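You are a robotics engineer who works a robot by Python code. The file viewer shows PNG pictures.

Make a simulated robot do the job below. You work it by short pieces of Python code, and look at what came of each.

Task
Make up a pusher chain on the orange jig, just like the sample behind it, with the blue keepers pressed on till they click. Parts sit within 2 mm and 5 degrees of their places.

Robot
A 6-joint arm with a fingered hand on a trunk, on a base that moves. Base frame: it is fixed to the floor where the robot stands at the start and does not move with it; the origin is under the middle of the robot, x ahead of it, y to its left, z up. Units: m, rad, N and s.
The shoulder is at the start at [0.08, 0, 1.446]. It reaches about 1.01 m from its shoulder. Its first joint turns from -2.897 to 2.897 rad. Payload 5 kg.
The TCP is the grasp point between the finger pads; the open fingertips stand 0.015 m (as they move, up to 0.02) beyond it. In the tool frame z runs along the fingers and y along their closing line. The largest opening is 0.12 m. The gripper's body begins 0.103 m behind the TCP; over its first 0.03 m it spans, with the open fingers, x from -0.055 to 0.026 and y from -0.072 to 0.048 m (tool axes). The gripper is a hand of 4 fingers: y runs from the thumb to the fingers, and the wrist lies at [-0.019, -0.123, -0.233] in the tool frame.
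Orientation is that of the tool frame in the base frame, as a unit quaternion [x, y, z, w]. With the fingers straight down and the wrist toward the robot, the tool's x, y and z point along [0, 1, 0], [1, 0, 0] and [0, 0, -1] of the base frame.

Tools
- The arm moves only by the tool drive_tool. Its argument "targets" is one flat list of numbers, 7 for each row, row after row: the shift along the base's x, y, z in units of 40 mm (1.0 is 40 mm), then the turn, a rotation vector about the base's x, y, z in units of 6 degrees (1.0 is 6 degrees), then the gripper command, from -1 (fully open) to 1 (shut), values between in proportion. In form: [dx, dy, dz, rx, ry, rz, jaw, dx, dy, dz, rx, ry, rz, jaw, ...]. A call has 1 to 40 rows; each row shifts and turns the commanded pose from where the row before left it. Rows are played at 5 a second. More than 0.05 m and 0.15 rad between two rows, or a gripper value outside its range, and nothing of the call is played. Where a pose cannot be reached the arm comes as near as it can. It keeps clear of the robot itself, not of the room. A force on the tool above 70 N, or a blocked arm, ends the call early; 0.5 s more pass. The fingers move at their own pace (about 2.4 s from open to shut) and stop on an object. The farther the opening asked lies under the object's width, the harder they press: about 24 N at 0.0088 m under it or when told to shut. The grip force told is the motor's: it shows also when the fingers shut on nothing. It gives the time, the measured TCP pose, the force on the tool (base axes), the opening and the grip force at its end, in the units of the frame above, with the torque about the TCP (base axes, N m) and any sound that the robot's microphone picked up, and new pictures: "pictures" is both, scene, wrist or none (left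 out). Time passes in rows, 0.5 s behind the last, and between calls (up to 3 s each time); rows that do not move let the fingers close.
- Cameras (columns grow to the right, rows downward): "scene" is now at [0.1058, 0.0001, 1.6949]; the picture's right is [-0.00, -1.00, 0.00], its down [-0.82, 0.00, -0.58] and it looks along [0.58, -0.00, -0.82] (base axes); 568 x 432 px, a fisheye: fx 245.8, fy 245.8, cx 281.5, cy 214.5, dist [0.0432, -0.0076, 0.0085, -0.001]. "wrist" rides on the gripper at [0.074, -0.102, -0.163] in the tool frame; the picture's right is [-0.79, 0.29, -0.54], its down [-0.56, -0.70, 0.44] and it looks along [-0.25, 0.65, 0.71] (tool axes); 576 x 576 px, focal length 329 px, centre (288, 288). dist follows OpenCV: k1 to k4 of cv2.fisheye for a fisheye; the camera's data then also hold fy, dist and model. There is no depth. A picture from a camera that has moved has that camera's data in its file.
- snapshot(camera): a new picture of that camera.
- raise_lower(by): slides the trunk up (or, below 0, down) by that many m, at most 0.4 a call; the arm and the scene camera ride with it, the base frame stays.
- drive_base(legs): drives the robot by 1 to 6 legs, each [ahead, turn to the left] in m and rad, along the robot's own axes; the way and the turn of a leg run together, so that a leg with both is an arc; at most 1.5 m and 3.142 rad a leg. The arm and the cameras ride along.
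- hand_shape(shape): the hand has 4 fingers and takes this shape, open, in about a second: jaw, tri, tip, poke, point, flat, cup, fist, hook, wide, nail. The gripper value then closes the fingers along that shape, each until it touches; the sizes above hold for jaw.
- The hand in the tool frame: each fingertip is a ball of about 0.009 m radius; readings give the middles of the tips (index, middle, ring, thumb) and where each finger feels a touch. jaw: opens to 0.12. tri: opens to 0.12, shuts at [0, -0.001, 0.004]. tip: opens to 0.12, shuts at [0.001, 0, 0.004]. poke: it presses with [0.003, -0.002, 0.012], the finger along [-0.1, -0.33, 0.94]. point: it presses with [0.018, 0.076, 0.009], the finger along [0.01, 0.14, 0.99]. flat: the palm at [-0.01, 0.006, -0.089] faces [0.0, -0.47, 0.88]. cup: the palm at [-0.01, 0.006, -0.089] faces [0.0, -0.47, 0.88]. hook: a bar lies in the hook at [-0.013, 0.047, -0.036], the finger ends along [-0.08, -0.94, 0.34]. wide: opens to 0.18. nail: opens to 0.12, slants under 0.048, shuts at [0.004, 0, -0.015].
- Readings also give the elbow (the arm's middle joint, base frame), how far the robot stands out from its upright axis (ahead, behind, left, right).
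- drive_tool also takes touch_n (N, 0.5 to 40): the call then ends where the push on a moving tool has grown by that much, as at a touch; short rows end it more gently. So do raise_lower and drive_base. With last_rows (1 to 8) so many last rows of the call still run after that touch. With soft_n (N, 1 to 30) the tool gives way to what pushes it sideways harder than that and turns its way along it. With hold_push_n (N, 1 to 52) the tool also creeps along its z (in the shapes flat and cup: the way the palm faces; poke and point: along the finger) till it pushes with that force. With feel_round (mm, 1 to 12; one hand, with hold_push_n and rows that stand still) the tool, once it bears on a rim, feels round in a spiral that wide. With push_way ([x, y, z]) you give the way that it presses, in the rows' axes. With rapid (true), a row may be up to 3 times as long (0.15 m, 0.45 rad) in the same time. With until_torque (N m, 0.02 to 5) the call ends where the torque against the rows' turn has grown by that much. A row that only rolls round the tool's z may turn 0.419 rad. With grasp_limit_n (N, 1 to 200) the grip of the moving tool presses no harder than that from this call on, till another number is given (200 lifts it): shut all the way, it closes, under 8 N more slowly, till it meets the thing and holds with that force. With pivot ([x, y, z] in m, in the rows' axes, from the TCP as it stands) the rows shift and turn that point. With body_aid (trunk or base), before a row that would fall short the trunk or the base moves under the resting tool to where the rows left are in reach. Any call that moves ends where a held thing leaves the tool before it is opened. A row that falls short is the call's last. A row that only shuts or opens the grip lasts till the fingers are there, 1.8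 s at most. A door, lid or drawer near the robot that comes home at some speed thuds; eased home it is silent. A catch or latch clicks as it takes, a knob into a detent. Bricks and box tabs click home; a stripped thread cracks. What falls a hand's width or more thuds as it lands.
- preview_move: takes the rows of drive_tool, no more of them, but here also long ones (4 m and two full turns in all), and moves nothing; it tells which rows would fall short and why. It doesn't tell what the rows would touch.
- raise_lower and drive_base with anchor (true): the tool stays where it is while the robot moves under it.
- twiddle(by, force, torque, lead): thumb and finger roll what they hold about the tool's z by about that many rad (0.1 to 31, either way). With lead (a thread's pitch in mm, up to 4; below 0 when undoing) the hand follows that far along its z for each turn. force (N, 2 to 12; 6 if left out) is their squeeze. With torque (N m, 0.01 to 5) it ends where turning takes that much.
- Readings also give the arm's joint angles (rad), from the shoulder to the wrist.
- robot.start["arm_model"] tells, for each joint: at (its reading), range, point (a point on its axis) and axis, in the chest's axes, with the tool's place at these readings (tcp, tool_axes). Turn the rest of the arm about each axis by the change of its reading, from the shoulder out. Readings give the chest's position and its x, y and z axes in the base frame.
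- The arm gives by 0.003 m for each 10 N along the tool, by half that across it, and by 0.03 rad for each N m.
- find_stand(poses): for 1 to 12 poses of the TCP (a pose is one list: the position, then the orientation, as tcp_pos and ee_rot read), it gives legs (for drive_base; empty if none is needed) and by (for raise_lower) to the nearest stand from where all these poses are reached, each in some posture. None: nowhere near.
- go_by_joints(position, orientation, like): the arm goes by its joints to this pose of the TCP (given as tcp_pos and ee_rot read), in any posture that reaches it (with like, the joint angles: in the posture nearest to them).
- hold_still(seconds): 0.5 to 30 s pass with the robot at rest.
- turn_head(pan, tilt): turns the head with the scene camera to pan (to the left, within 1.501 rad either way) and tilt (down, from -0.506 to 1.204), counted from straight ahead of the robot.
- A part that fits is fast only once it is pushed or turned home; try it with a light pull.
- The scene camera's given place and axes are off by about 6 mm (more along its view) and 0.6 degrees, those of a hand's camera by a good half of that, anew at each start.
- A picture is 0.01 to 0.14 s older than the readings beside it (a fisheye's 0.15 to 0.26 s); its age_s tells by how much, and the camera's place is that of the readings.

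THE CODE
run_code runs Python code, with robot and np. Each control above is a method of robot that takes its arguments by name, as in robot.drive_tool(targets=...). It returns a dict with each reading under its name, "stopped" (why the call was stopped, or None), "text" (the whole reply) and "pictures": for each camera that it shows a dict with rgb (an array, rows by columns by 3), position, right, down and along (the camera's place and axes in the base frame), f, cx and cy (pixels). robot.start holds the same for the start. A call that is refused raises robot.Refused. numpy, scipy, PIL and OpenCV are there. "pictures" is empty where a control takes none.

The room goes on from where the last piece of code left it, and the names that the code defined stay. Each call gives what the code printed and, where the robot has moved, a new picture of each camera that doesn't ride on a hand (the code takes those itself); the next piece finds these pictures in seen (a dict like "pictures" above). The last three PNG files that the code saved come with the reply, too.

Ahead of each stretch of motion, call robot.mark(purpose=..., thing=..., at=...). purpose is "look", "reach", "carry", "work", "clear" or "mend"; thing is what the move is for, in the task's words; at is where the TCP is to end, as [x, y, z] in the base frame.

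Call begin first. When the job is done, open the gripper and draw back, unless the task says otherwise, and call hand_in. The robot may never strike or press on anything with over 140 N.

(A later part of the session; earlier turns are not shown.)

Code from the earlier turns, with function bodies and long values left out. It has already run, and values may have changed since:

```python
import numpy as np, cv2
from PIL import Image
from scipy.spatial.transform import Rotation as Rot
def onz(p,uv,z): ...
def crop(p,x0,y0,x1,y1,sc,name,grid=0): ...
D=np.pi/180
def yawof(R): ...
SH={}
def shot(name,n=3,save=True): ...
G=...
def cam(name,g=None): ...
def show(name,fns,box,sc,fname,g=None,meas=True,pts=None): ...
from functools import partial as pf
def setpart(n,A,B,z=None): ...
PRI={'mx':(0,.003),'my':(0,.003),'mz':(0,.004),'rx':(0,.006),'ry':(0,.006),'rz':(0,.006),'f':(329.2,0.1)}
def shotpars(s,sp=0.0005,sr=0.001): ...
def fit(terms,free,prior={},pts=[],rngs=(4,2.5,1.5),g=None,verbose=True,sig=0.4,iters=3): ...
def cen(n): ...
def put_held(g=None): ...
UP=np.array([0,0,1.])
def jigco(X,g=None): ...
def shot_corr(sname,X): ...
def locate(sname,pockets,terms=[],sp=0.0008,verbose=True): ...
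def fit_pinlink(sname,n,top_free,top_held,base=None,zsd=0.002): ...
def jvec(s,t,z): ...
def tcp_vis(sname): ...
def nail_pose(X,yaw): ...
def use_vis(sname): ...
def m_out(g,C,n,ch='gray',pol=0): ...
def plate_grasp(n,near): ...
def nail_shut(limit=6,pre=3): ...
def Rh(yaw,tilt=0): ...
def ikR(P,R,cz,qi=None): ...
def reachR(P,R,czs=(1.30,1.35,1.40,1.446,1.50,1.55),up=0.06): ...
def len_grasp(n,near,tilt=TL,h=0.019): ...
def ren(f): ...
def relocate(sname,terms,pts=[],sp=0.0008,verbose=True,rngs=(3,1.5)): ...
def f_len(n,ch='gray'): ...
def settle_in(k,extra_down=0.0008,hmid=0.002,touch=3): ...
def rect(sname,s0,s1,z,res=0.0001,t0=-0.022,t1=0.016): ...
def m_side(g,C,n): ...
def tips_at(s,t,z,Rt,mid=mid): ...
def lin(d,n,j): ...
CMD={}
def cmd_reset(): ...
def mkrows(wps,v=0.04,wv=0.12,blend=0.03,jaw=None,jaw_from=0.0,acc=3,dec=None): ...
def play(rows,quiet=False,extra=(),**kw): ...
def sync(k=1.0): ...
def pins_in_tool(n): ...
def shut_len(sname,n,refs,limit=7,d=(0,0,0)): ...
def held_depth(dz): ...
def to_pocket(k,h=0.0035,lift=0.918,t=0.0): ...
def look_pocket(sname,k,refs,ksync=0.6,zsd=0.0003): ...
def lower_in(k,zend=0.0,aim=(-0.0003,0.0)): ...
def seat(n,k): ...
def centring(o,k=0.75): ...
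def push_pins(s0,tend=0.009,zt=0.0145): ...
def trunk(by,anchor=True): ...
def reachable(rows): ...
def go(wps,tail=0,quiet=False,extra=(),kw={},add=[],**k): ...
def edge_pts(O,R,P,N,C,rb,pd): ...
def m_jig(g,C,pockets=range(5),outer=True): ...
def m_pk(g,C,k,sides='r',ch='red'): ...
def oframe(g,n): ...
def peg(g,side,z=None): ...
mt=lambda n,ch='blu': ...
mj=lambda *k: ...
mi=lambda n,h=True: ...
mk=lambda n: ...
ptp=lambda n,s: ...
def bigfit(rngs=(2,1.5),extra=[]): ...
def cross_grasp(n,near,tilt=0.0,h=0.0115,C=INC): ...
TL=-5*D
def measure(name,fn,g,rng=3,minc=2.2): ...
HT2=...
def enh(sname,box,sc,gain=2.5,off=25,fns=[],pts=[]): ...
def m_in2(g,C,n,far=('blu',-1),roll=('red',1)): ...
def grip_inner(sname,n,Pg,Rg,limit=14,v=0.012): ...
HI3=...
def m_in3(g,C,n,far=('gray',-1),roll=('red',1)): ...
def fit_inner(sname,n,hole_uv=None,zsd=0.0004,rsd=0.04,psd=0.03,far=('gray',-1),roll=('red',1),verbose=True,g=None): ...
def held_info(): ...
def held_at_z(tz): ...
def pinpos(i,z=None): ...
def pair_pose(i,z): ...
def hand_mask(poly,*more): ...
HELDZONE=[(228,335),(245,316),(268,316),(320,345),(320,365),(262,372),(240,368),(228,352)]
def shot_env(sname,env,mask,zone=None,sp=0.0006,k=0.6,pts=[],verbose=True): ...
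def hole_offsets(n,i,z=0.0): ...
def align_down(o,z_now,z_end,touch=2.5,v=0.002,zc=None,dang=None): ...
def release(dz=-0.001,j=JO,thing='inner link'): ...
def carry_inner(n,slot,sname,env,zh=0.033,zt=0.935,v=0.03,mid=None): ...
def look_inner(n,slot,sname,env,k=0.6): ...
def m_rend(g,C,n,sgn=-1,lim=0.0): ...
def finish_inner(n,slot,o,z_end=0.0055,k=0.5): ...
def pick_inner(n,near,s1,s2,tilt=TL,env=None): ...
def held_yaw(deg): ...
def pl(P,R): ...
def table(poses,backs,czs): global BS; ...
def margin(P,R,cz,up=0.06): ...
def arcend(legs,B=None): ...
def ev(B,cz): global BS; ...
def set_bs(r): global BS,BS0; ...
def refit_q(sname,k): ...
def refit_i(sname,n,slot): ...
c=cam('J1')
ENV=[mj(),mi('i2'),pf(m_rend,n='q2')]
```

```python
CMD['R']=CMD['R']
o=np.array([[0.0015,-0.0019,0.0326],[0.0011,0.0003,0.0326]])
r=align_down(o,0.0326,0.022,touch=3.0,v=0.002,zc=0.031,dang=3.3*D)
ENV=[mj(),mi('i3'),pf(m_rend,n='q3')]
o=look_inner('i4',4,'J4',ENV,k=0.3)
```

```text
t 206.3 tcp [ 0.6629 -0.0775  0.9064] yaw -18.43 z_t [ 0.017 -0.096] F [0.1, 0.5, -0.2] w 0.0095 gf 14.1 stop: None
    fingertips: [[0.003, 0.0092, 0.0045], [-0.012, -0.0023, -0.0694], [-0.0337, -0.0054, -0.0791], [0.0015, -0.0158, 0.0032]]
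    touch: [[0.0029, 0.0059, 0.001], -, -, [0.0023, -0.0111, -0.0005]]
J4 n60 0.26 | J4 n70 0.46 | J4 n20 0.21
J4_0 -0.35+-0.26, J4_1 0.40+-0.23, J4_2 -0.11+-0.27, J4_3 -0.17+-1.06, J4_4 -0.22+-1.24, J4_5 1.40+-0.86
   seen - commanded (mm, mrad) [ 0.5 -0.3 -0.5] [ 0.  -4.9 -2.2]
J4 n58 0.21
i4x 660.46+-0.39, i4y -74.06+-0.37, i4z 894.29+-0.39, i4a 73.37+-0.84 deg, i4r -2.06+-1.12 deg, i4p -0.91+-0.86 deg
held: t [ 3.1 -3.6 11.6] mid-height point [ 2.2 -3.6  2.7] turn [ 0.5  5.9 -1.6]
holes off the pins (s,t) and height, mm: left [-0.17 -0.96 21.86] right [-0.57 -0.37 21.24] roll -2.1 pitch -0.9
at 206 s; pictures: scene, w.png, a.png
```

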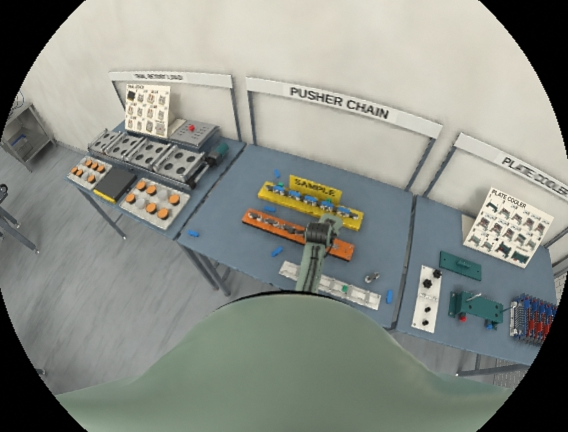

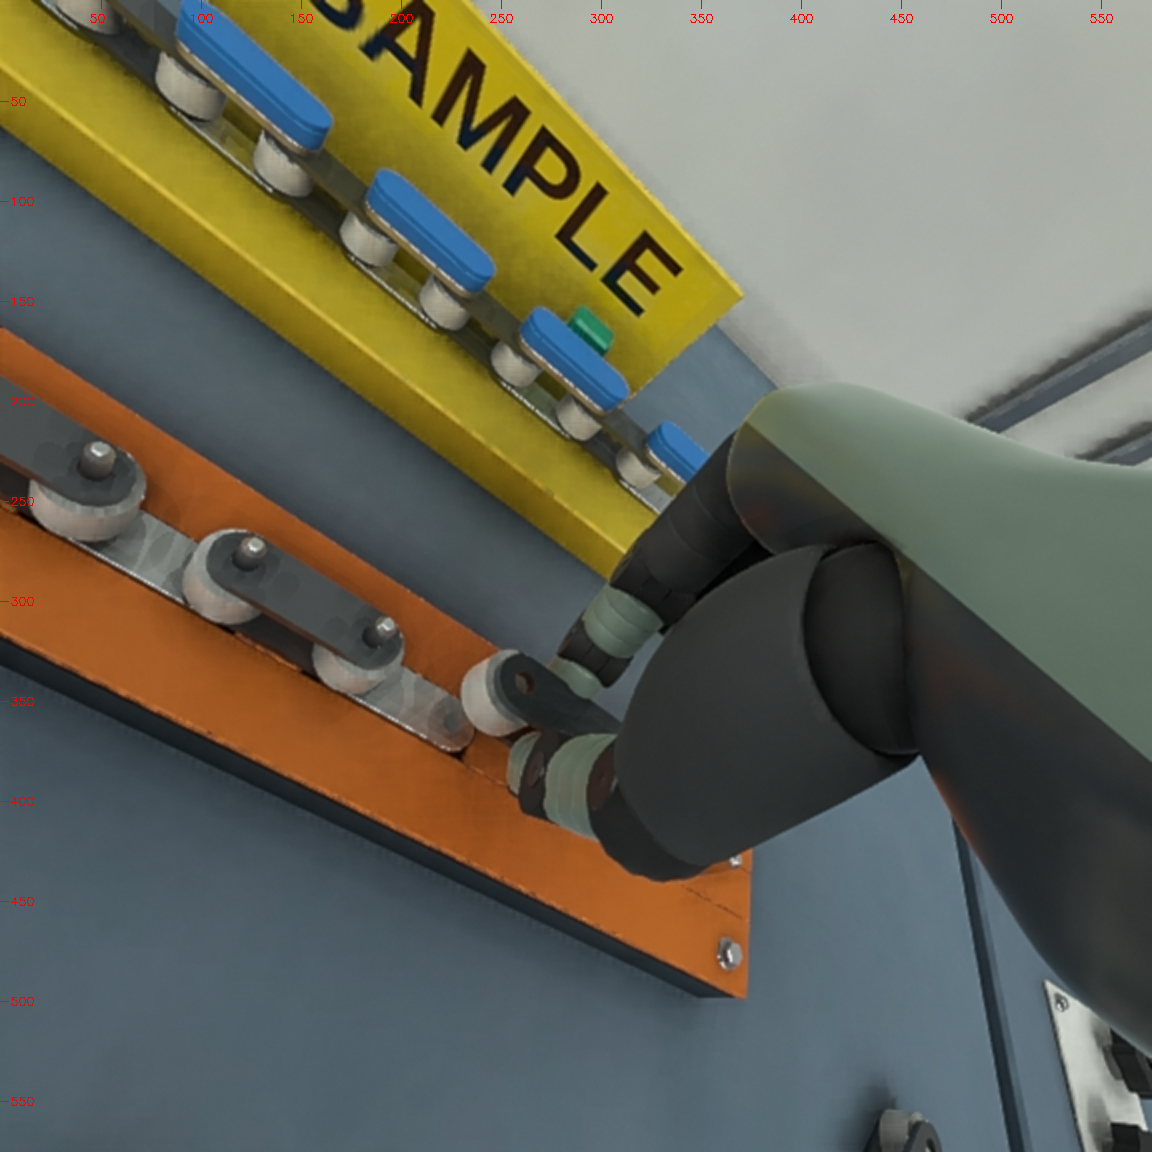

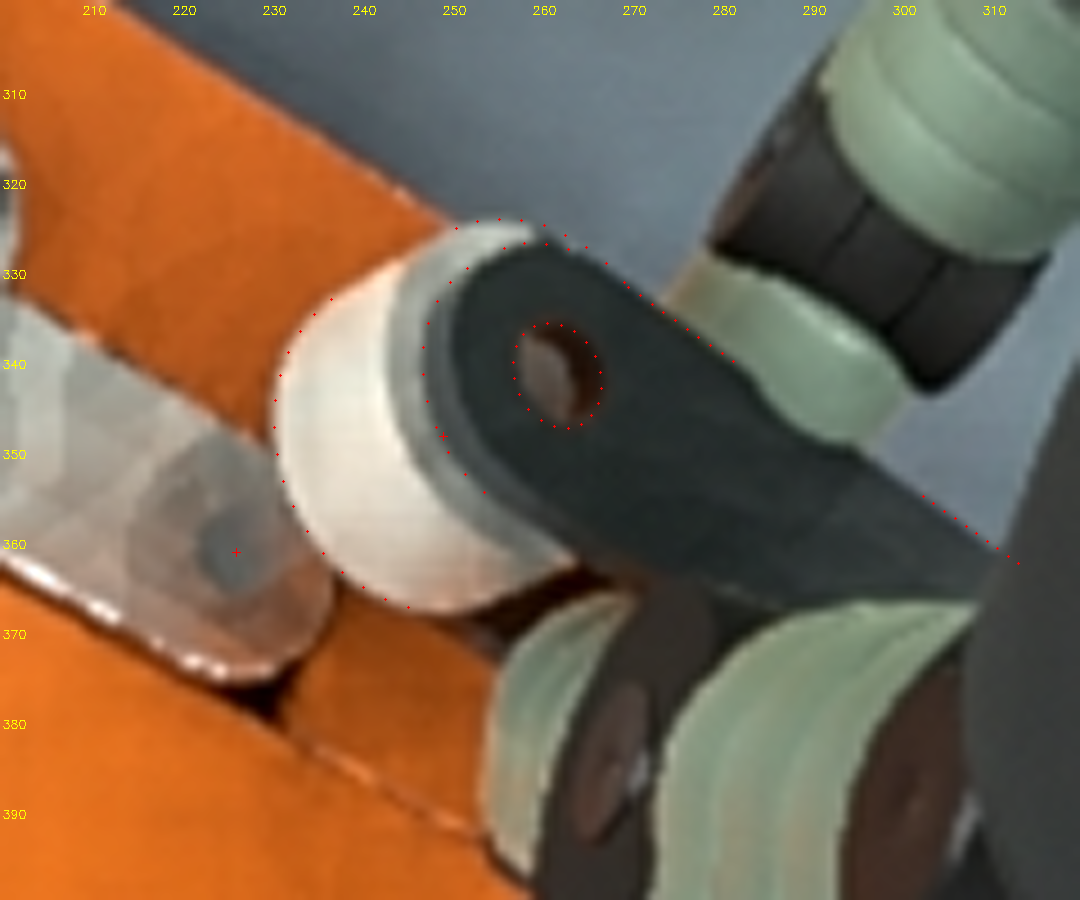

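```python
def finish_inner(n,slot,o,z_end=0.0055,k=0.5,roll=0.0):
    z=o[:,2].mean(); m=o.mean(0); dR=Rot.from_rotvec(jvec(1,0,0)*roll); Rn=dR*CMD['R']; P1=CMD['P']+jvec(-k*m[0],-k*m[1]-0.0116*roll,0)
    r=go([(P1+(z_end-z)*0.4*UP,Rn),(P1+(z_end-z)*UP,Rn)],v=0.004,acc=1,blend=0.001,kw=dict(touch_n=4.0))
    put_held(); zz=G[n+'z']-G['jz']; print('link height',zz)
    if zz>0.012: return False
    release(0); X,a=pair_pose(2*slot,0); G.update({n+'x':X[0],n+'y':X[1],n+'z':G['jz'],n+'a':a,n+'r':0.,n+'p':0.}); return True
Pg,Rg=cross_grasp('i5',33*D,TL); print(Pg,yawof(Rg)/D,margin(Pg,Rg,1.555))
if finish_inner('i4',4,o,roll=1.5*D):
    r=trunk(0.06,anchor=False)
    P0=CMD['P'].copy()
    robot.mark(purpose='reach',thing='inner link',at=[float(x) for x in Pg])
    r=go([(Pg+0.065*UP+0.2*(P0-Pg)*[1,1,0],Rg),(Pg+0.032*UP,Rg)],v=0.035,wv=0.12,blend=0.02,dec=5,tail=2)
    p=shot('K1'); p['mask']=HT2
```

```text
[ 0.5339 -0.2803  0.8663] 31.48693371135742 0.4573562326284727
t 207.7 tcp [ 0.6618 -0.0776  0.8911] yaw -17.97 z_t [-0.007 -0.087] F [-0.3, 0.0, -1.0] w 0.0099 gf 14.4 stop: None
    touch: [[0.0035, 0.0059, 0.0013], -, -, [0.0024, -0.0115, 0.0005]]
link height 0.006431912806409201
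t 209.4 tcp [ 0.6619 -0.0778  0.8914] yaw -17.97 z_t [-0.006 -0.087] F [-0.3, -0.1, 0.1] w 0.0381 gf 0.1 stop: None
    mean force: [0.08, 0.24, -0.39]
t 210.7 tcp [ 0.6617 -0.0756  0.9503] yaw -17.92 z_t [-0.006 -0.085] F [0.1, 0.3, 1.0] w 0.0378 gf 0.1 stop: None
    joint angles: [0.264, 0.04, 0.0, 1.735, -0.209, -1.138, 0.201]
    chest position: [0.0673, -0.0067, 1.5562]
t 213.8 tcp [ 0.5347 -0.2806  0.8982] yaw 31.24 z_t [ 0.046 -0.077] F [0.4, 0.2, 0.7] w 0.0377 gf 0.0 stop: None
    mean force: [-0.18, 0.01, 0.04]
at 214 s; pictures: scene, w.png
```

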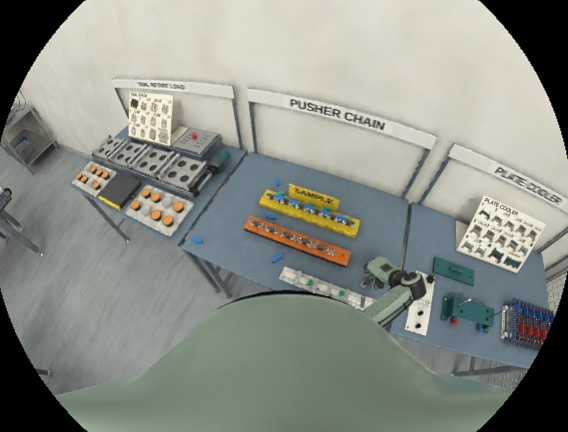

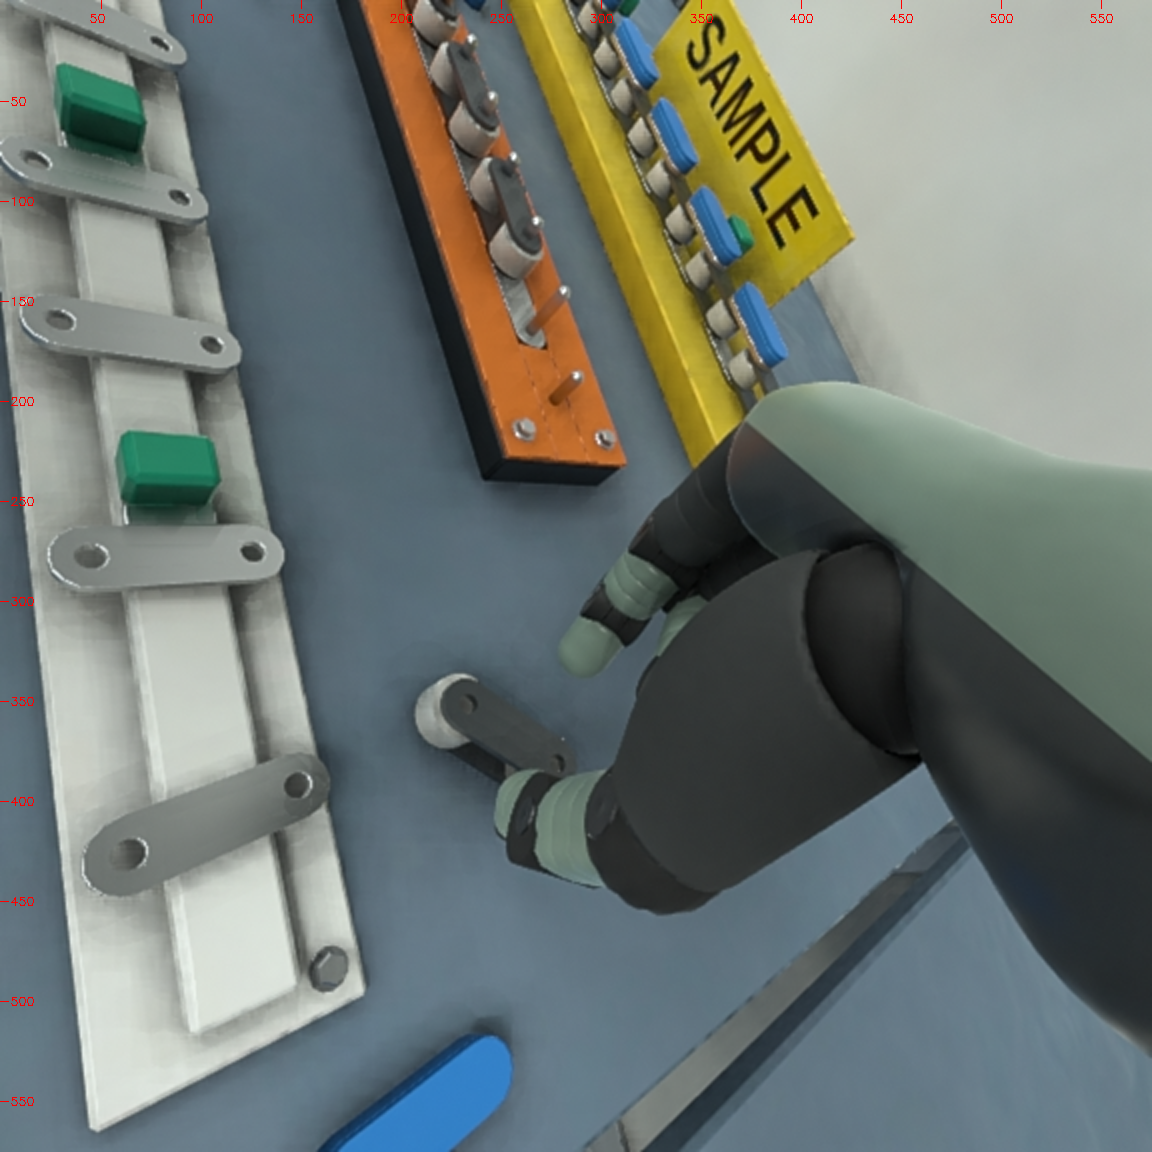

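```python
shot_env('K1',[mj(),mi('i3'),mi('i4')],HT2,sp=0.0008,k=0)
pick_inner('i5',33*D,'K1','K2')
crop(SH['K2'],0,0,576,576,2,'w.png',50);
```

```text
K1 n78 0.72 | K1 n63 0.27 | K1 n61 0.41
K1_0 -0.30+-0.46, K1_1 -0.79+-0.41, K1_2 -0.13+-0.48, K1_3 -0.18+-1.05, K1_4 0.50+-1.27, K1_5 -0.23+-1.08
   seen - commanded (mm, mrad) [ 0.4 -1.1 -0.3] [-2.2 -0.4 -4.5]
   seen - commanded (mm, mrad) [ 0.4 -1.1 -0.3] [-2.2 -0.4 -4.5]
K1 n40 0.15
i5x 534.73+-0.18, i5y -280.27+-0.14, i5a 121.40+-0.55 deg
moved [ 1.7913 -0.029   0.    ]
t 217.0 tcp [ 0.5365 -0.2812  0.8663] yaw 31.27 z_t [ 0.045 -0.078] F [0.7, -0.2, 0.3] w 0.0124 gf 13.9 stop: None
    fingertips: [[0.003, 0.0107, 0.0037], [-0.0112, -0.0052, -0.0631], [-0.0335, -0.0081, -0.072], [-0.0002, -0.0153, 0.0023]]
    touch: [[0.0031, 0.008, 0.0006], -, -, [0.0007, -0.0107, 0.0]]
   seen - commanded (mm, mrad) [ 0.8 -0.8 -0. ] [-3.7  0.4 -2.4]
K2 n64 0.28
i5x 534.16+-0.61, i5y -280.88+-0.33, i5z 854.22+-0.81, i5a 128.89+-0.79 deg, i5r 0.74+-1.03 deg, i5p -0.28+-0.86 deg
held: t [ 2.7 -2.1 11.5] mid-height point [ 1.8 -2.   2.6] turn [ 0.4  5.3 -7.6]
at 217 s; pictures: scene, b.png, w.png
```

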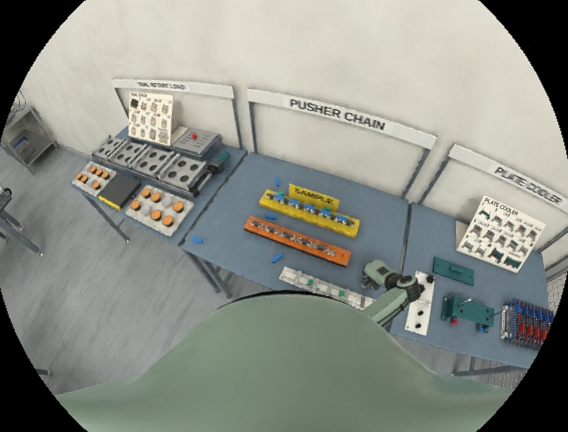

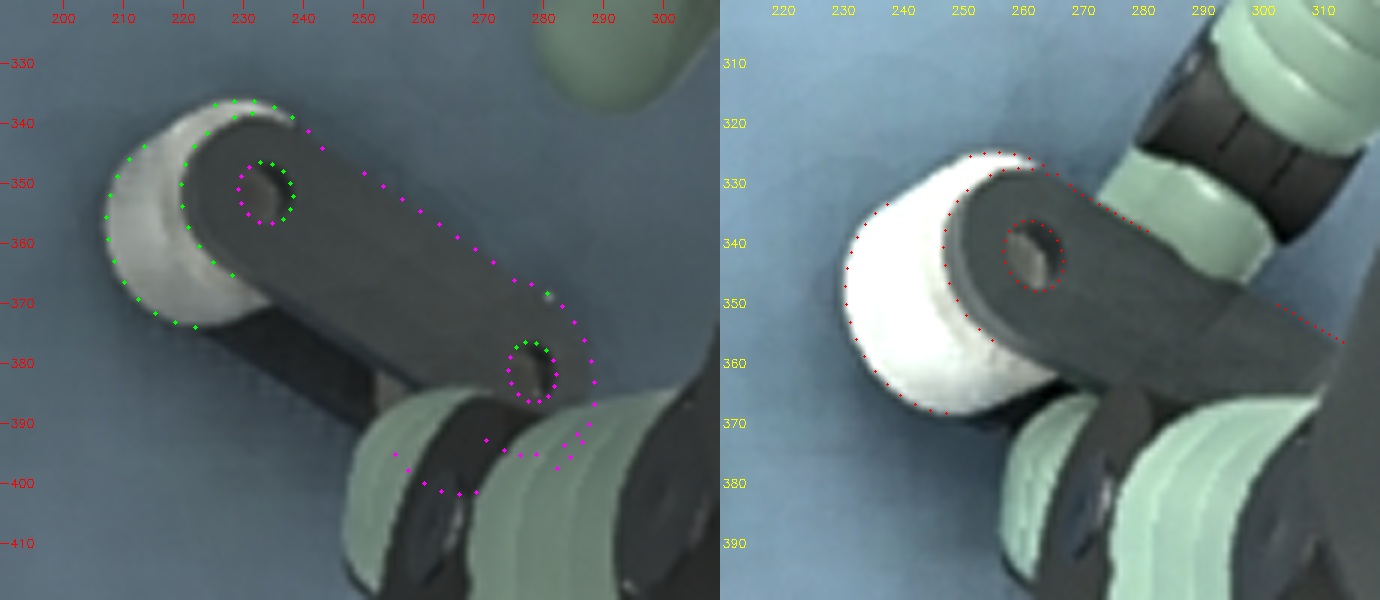

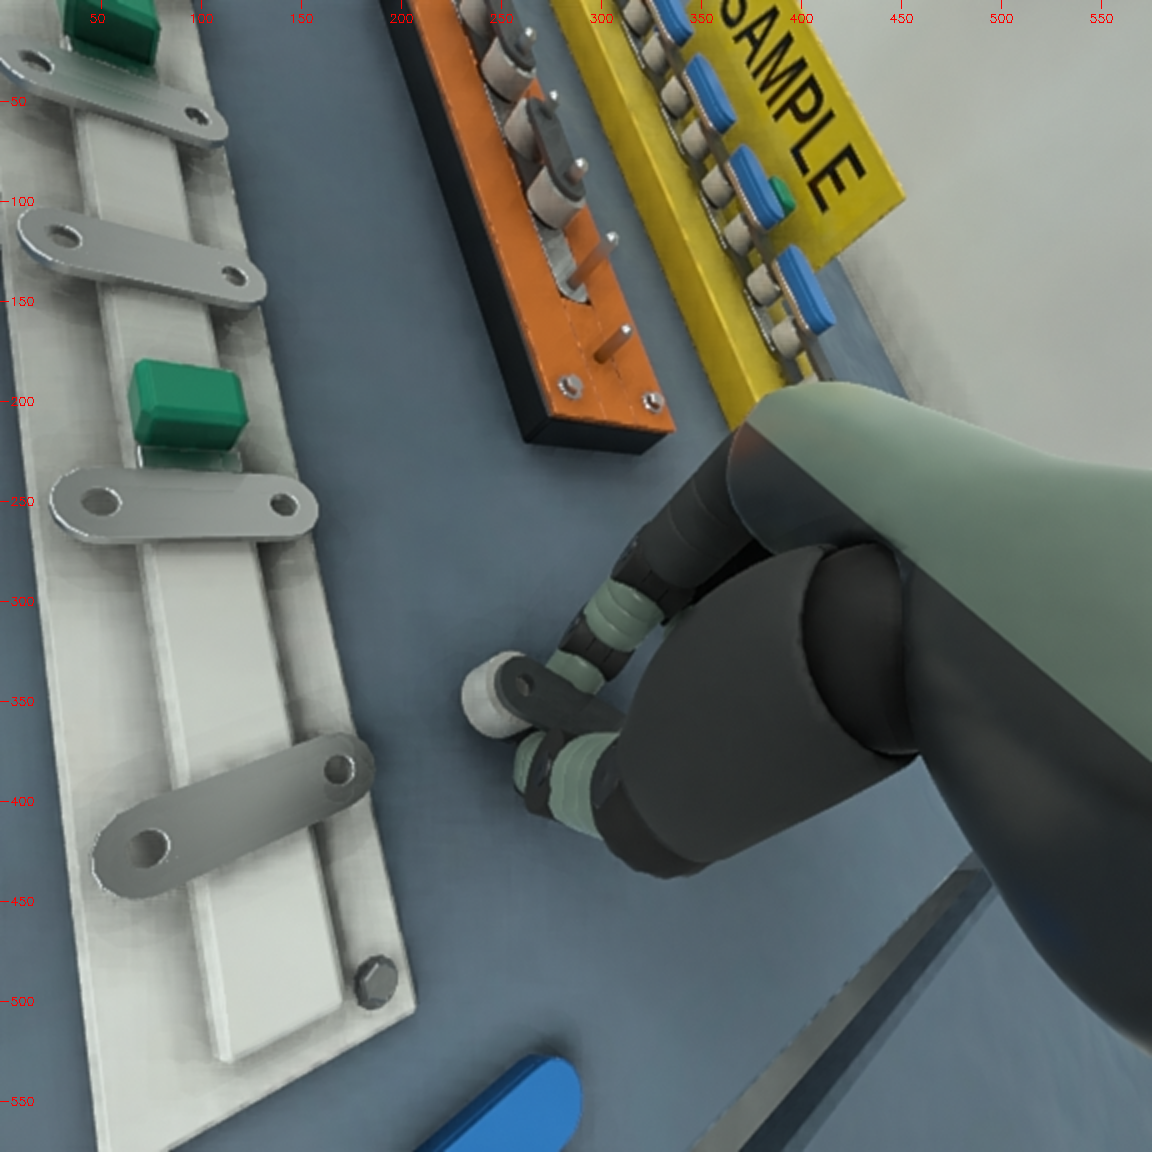

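```python
held_at_z(0.0119); held_yaw(-3.5); held_info()
fit([('K1',mi('i4')),('K2',mi('i4'))],['i4x','i4y','i4a'],{},rngs=(2,1.5)); hole_offsets('i4',8)
ENV=[mj(),mi('i3'),mi('i4'),pf(m_rend,n='q3')]
o=carry_inner('i5',5,'K3',ENV,v=0.03)
```

```text
held: t [ 2.5 -1.9 11.9] mid-height point [ 1.7 -1.8  2.9] turn [ 0.4  5.3 -3.5]
K1 n67 0.58 | K2 n62 0.49
i4x 660.95+-0.17, i4y -73.86+-0.16, i4a 73.52+-0.45 deg
holes off the pins (s,t) and height, mm: left [ 0.13 -1.36  0.  ] right [-0.28 -0.86  0.  ] roll 0.0 pitch 0.0
t 220.5 tcp [ 0.6419 -0.1484  0.9167] yaw -18.77 z_t [-0.018 -0.089] F [0.6, 0.3, -0.7] w 0.0126 gf 14.2 stop: None
    mean force: [0.16, 0.34, -0.56]
    fingertips: [[0.0016, 0.0116, 0.0041], [-0.0108, -0.0028, -0.0696], [-0.0338, -0.0048, -0.0774], [0.0019, -0.0145, 0.0035]]
    touch: [[0.0012, 0.0072, 0.0011], -, -, [0.0023, -0.01, 0.0003]]
K3 n46 0.32 | K3 n33 0.51 | K3 n54 1.20 | K3 n14 0.30
K3_0 0.43+-0.27, K3_1 -0.44+-0.27, K3_2 0.79+-0.28, K3_3 -0.80+-1.22, K3_4 -0.51+-1.25, K3_5 -0.82+-1.00
   seen - commanded (mm, mrad) [ 0.4  0.2 -0.3] [ 1. -3.  5.]
K3 n63 0.25
i5x 641.65+-0.36, i5y -146.61+-0.36, i5z 905.61+-0.39, i5a 72.17+-0.77 deg, i5r -0.62+-1.10 deg, i5p -0.67+-0.85 deg
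held: t [ 3.2 -1.6 11.7] mid-height point [ 2.3 -1.6  2.7] turn [-0.1  6.  -1. ]
holes off the pins (s,t) and height, mm: left [ 0.7  -1.43 33.18] right [ 1.28 -0.01 32.63] roll -0.8 pitch -0.8
at 221 s; pictures: scene, w.png, a.png
```

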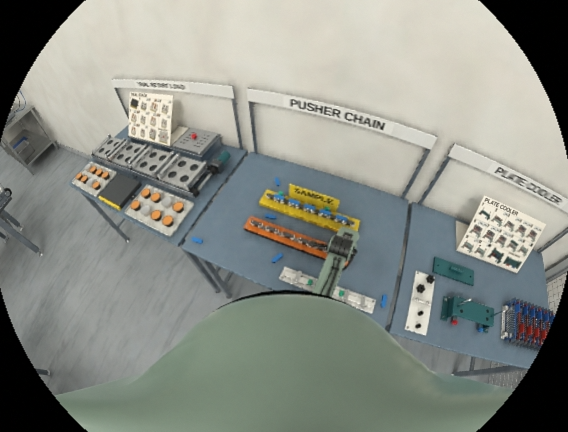

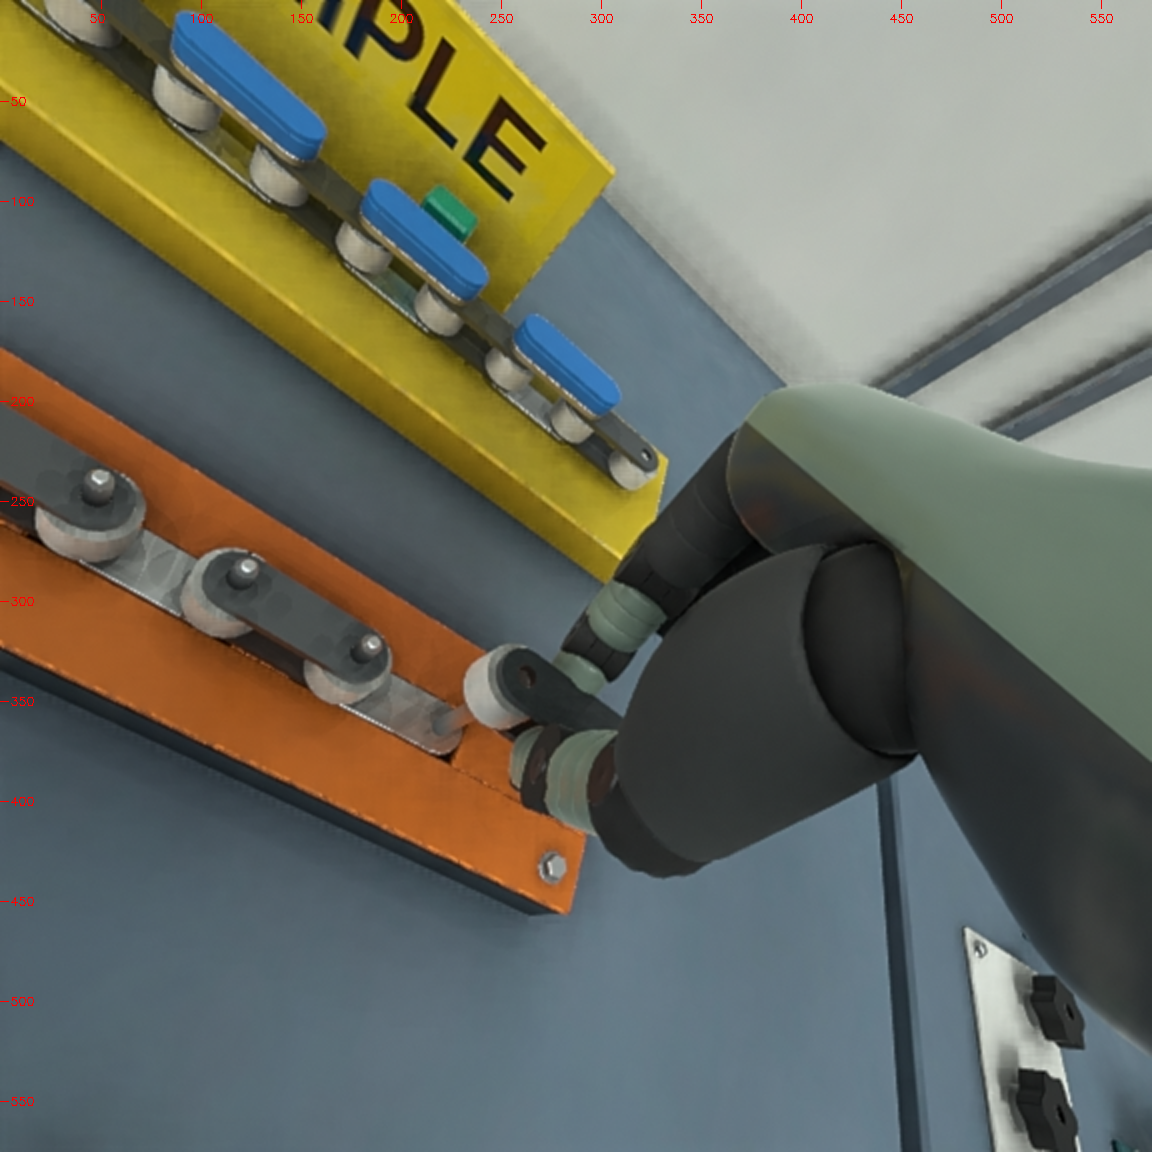

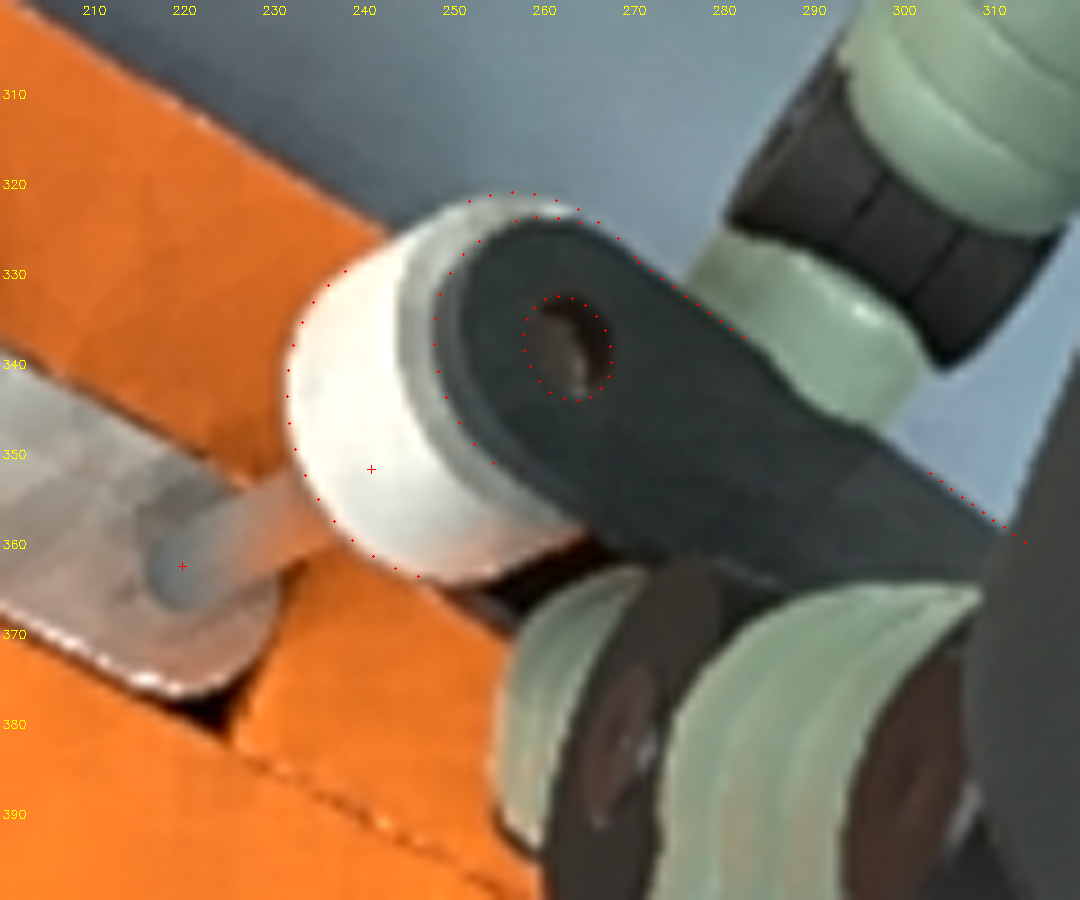

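```python
X,a=pair_pose(8,0); G.update(i4x=X[0],i4y=X[1],i4a=a)
refit_i('K3','i4',4)
ENV=[mj(),mi('i4'),pf(m_rend,n='q4')]
refit_q('K3',4); o=hole_offsets('i5',10)
o=np.array([[0.0009,-0.0015,0.033],[0.0011,0.0,0.033]])
r=align_down(o,0.033,0.0215,touch=3.0,v=0.002,zc=0.031)
o=look_inner('i5',5,'K4',ENV,k=0.3)
```

```text
K3 n66 0.33
i4x 660.25+-0.19, i4y -73.84+-0.11, i4a 73.88+-0.27 deg, i4z 872.83+-0.38
holes off the pins (s,t) and height, mm: left [-0.03 -0.56  0.05] right [-0.44 -0.29  0.05] roll 0.0 pitch 0.0
K3 n24 0.18
q4x 650.32+-0.17, q4y -110.29+-0.24, q4a 75.21+-0.52 deg
q4 [-152.5794   -0.1158  -22.574 ]
holes off the pins (s,t) and height, mm: left [ 0.83 -1.85 33.18] right [ 1.28 -0.01 32.63] roll -0.8 pitch -0.8
t 222.5 tcp [ 0.6429 -0.1495  0.9071] yaw -16.86 z_t [-0.016 -0.088] F [-0.4, -0.5, -0.4] w 0.0126 gf 13.7 stop: None
    fingertips: [[0.0016, 0.0116, 0.0041], [-0.0108, -0.0028, -0.0696], [-0.0338, -0.0048, -0.0774], [0.0018, -0.0153, 0.0023]]
    touch: [[0.0021, 0.0078, 0.0007], -, -, [0.0008, -0.0097, -0.0009]]
K4 n46 0.16 | K4 n66 0.42 | K4 n18 0.60
K4_0 -1.04+-0.26, K4_1 -0.16+-0.26, K4_2 -0.13+-0.29, K4_3 -0.62+-1.22, K4_4 0.94+-1.25, K4_5 0.21+-1.01
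   seen - commanded (mm, mrad) [0.4 0.  0.8] [ 1.8  1.6 -3. ]
K4 n60 0.28
i5x 640.92+-0.37, i5y -147.73+-0.37, i5z 895.13+-0.39, i5a 76.62+-0.77 deg, i5r -0.24+-1.13 deg, i5p -0.75+-0.90 deg
held: t [ 2.7 -1.6 11.5] mid-height point [ 1.8 -1.5  2.6] turn [ 0.3  5.8 -3.3]
holes off the pins (s,t) and height, mm: left [-0.51  0.06 22.64] right [-0.1  -0.93 22.23] roll -0.1 pitch -0.6
at 223 s; pictures: scene, w.png, a.png
```

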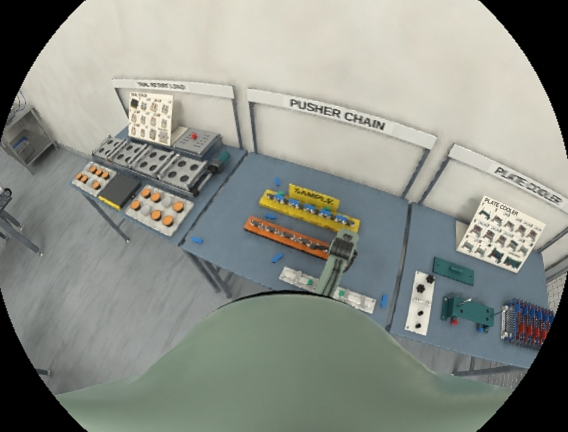

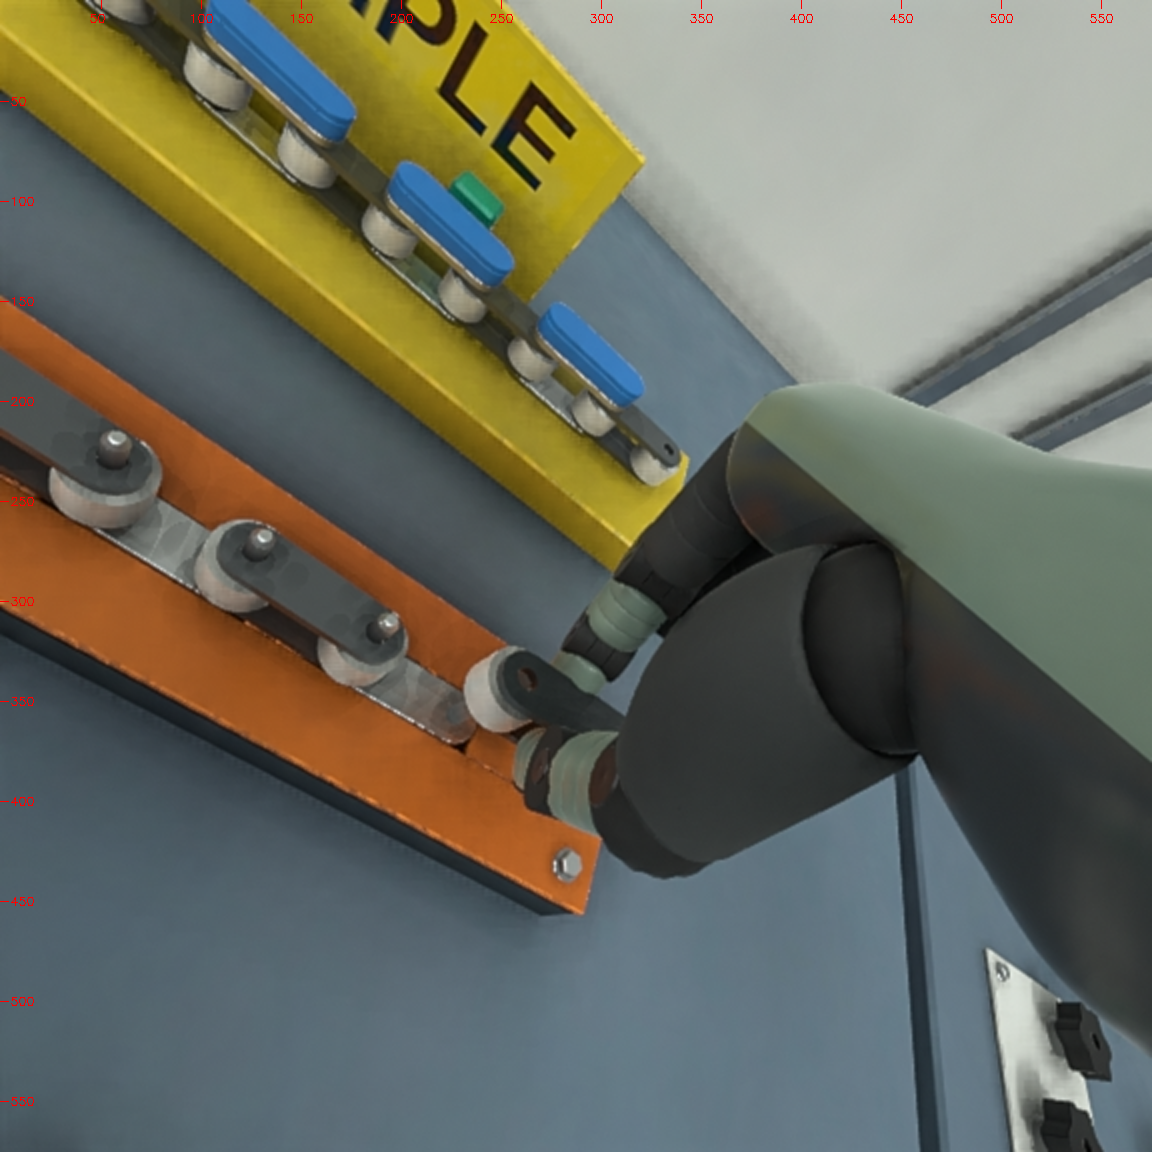

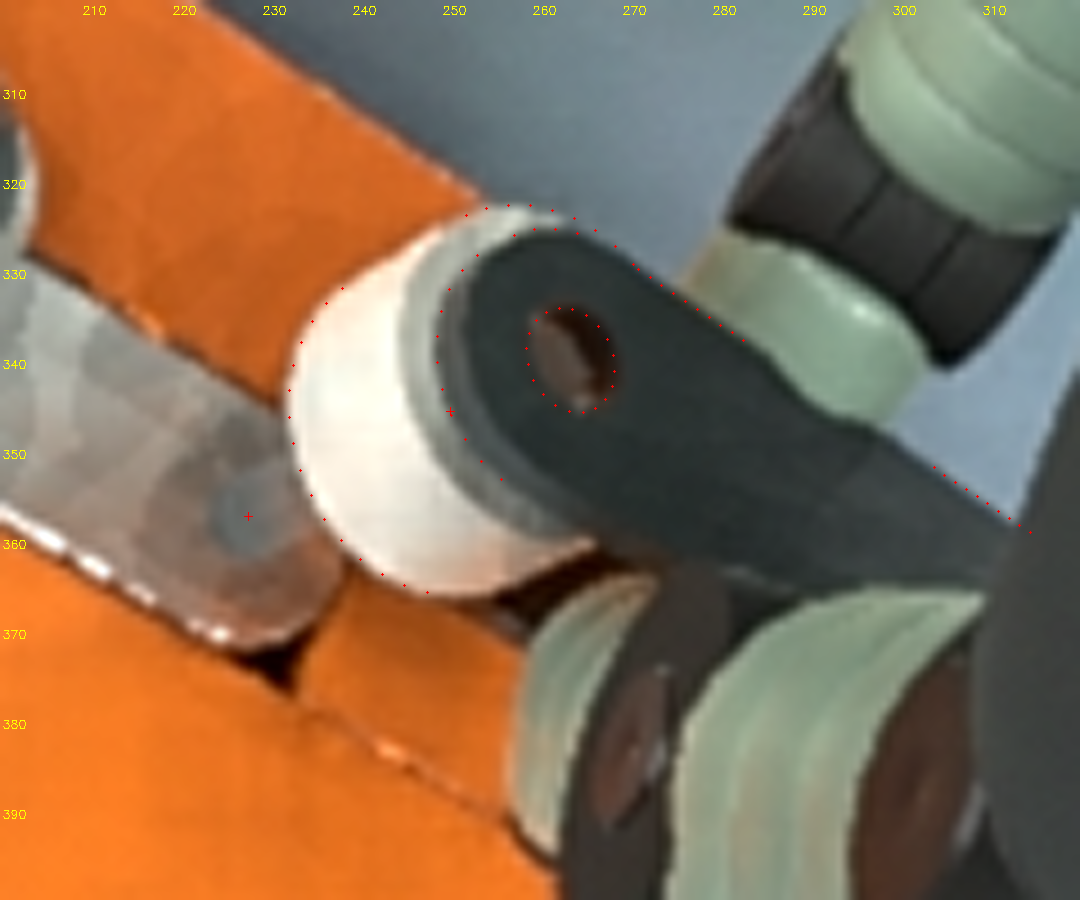

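```python
o=np.array([[-0.0003,0.0,0.0224],[-0.0002,-0.0008,0.0224]])
r=align_down(o,0.0224,0.0055,touch=3.5,v=0.0025,zc=0.0205)
o=look_inner('i5',5,'K5',ENV,k=0.3)
```

```text
t 224.4 tcp [ 0.6411 -0.1485  0.8926] yaw -17.67 z_t [-0.016 -0.09 ] F [-0.4, 0.8, -0.9] w 0.0126 gf 14.3 stop: None
    fingertips: [[0.0016, 0.0116, 0.0041], [-0.0108, -0.0028, -0.0696], [-0.0338, -0.0048, -0.0774], [0.0018, -0.0153, 0.0023]]
    touch: [[0.0024, 0.0078, 0.0011], -, -, [0.0007, -0.0099, -0.0003]]
K5 n47 0.25 | K5 n67 0.42 | K5 n10 1.07
K5_0 0.09+-0.24, K5_1 -0.31+-0.25, K5_2 -1.17+-0.29, K5_3 0.06+-1.24, K5_4 0.76+-1.26, K5_5 -0.22+-1.02
   seen - commanded (mm, mrad) [-0.3  0.6  1.3] [0.5 0.1 4.4]
K5 n55 0.25
i5x 640.11+-0.37, i5y -146.71+-0.37, i5z 879.74+-0.39, i5a 75.47+-0.80 deg, i5r -0.28+-1.15 deg, i5p -0.12+-0.93 deg
held: t [ 2.7 -1.8 11.3] mid-height point [ 1.9 -1.7  2.3] turn [ 0.2  5.2 -3. ]
holes off the pins (s,t) and height, mm: left [0.27 0.71 7.06] right [0.67 0.5  7.09] roll -0.3 pitch 0.0
at 224 s; pictures: scene, w.png, a.png
```

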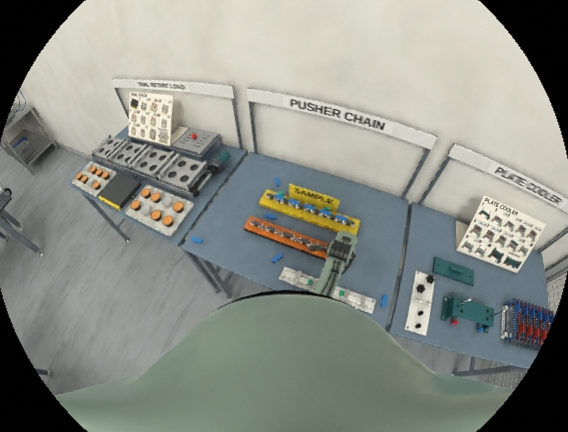

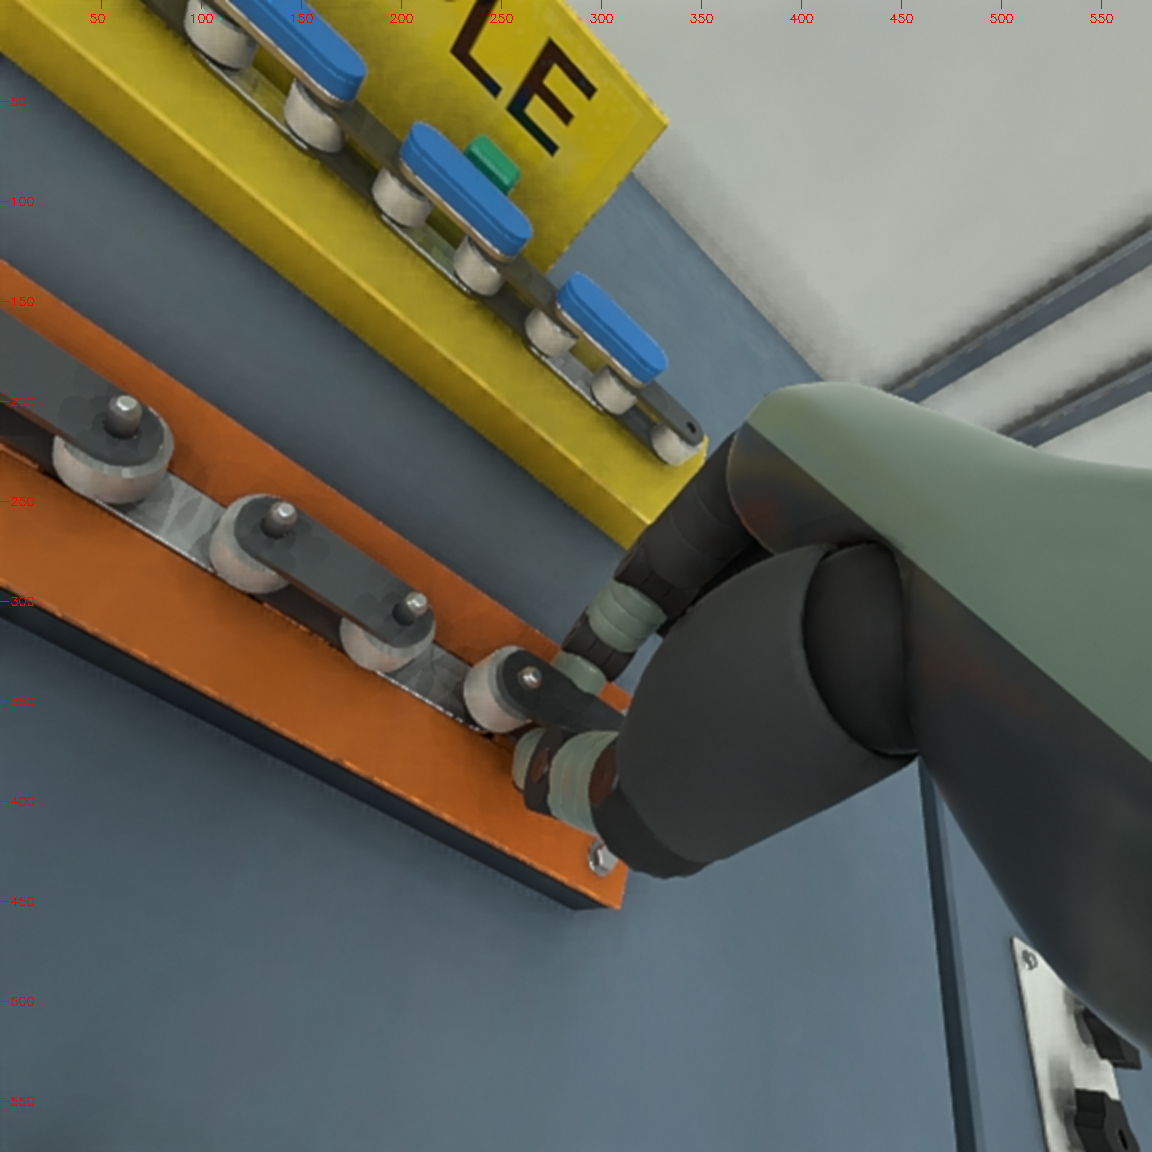

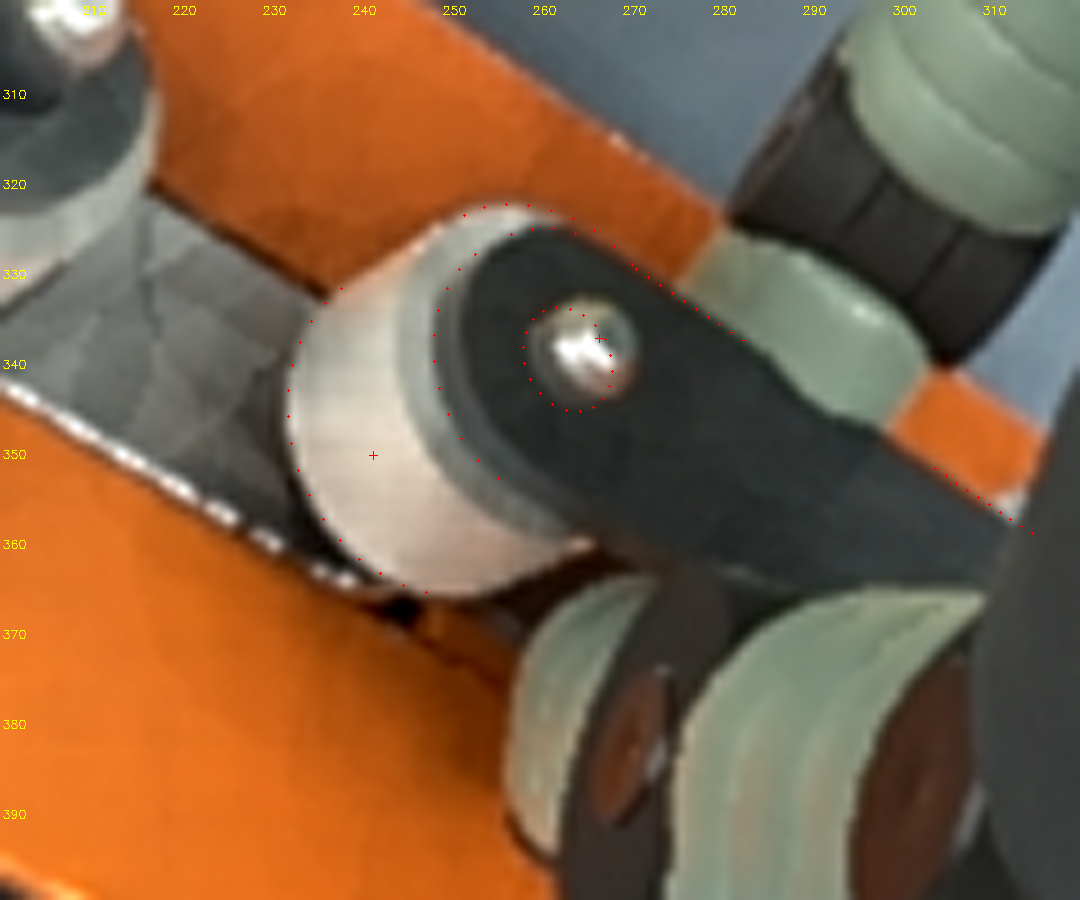

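```python
H1={'o5':((128,853),(297,786)),'o4':((90,555),(252,551)),'o3':((59,319),(211,344)),'o2':((35,160),(179,196))}
H2={'o5':((147,848),(339,769)),'o4':((101,501),(284,504)),'o3':((64,236),(233,275)),'o2':((36,62),(196,115))}
px=lambda u:(np.array(u)+0.5)/2-0.5
SH['K2']['mask']=hand_mask(HI3,HELDZONE)
fit([('K2',f) for f in (mj(),mi('i3'),mi('i4'))],shotpars('K2',0.0008,0.0015),PRI,rngs=(3,1.5))
from scipy.optimize import brentq
for n in H1:
    for s,H in (('K1',H1),('K2',H2)):
        c=cam(s); z=brentq(lambda z:np.linalg.norm(onz(c,px(H[n][0]),z)-onz(c,px(H[n][1]),z))-0.0381,0.8,0.95)
        A,B=[onz(c,px(u),z) for u in H[n]]; print(n,s,(z*1e3).__round__(1),((A+B)/2),(jigco((A+B)/2)*1e3).round(1),np.arctan2(*(B-A)[1::-1])/D)
a=crop(SH['K2'],10,160,180,300,7,None,10); Image.fromarray(a).save('a.png')
```

```text
K2 n55 0.58 | K2 n46 0.29 | K2 n61 0.40
K2_0 -0.37+-0.47, K2_1 0.11+-0.41, K2_2 -0.08+-0.46, K2_3 0.69+-1.07, K2_4 0.37+-1.28, K2_5 0.56+-1.16
o5 K1 865.0 [ 0.4501 -0.2576  0.865 ] [-346.5  155.4   -7.8] -8.085196198736908
o5 K2 866.1 [ 0.4502 -0.2584  0.8661] [-347.3  155.    -6.6] -7.257753351659867
o4 K1 864.9 [ 0.4686 -0.1896  0.8649] [-276.   155.    -7.9] -15.256892387467317
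o4 K2 865.6 [ 0.4688 -0.1906  0.8656] [-277.   154.5   -7.2] -14.882543371721223
o3 K1 865.3 [ 0.4871 -0.1202  0.8653] [-204.2  155.1   -7.5] -14.908565288079178
o3 K2 864.2 [ 0.4879 -0.1196  0.8642] [-203.5  154.4   -8.6] -14.659409534130024
o2 K1 865.6 [ 0.5014 -0.0633  0.8656] [-145.6  155.9   -7.2] -11.020834783332186
o2 K2 865.0 [ 0.5019 -0.0631  0.865 ] [-145.2  155.5   -7.8] -11.034879637468048
at 224 s; pictures: a.png
```

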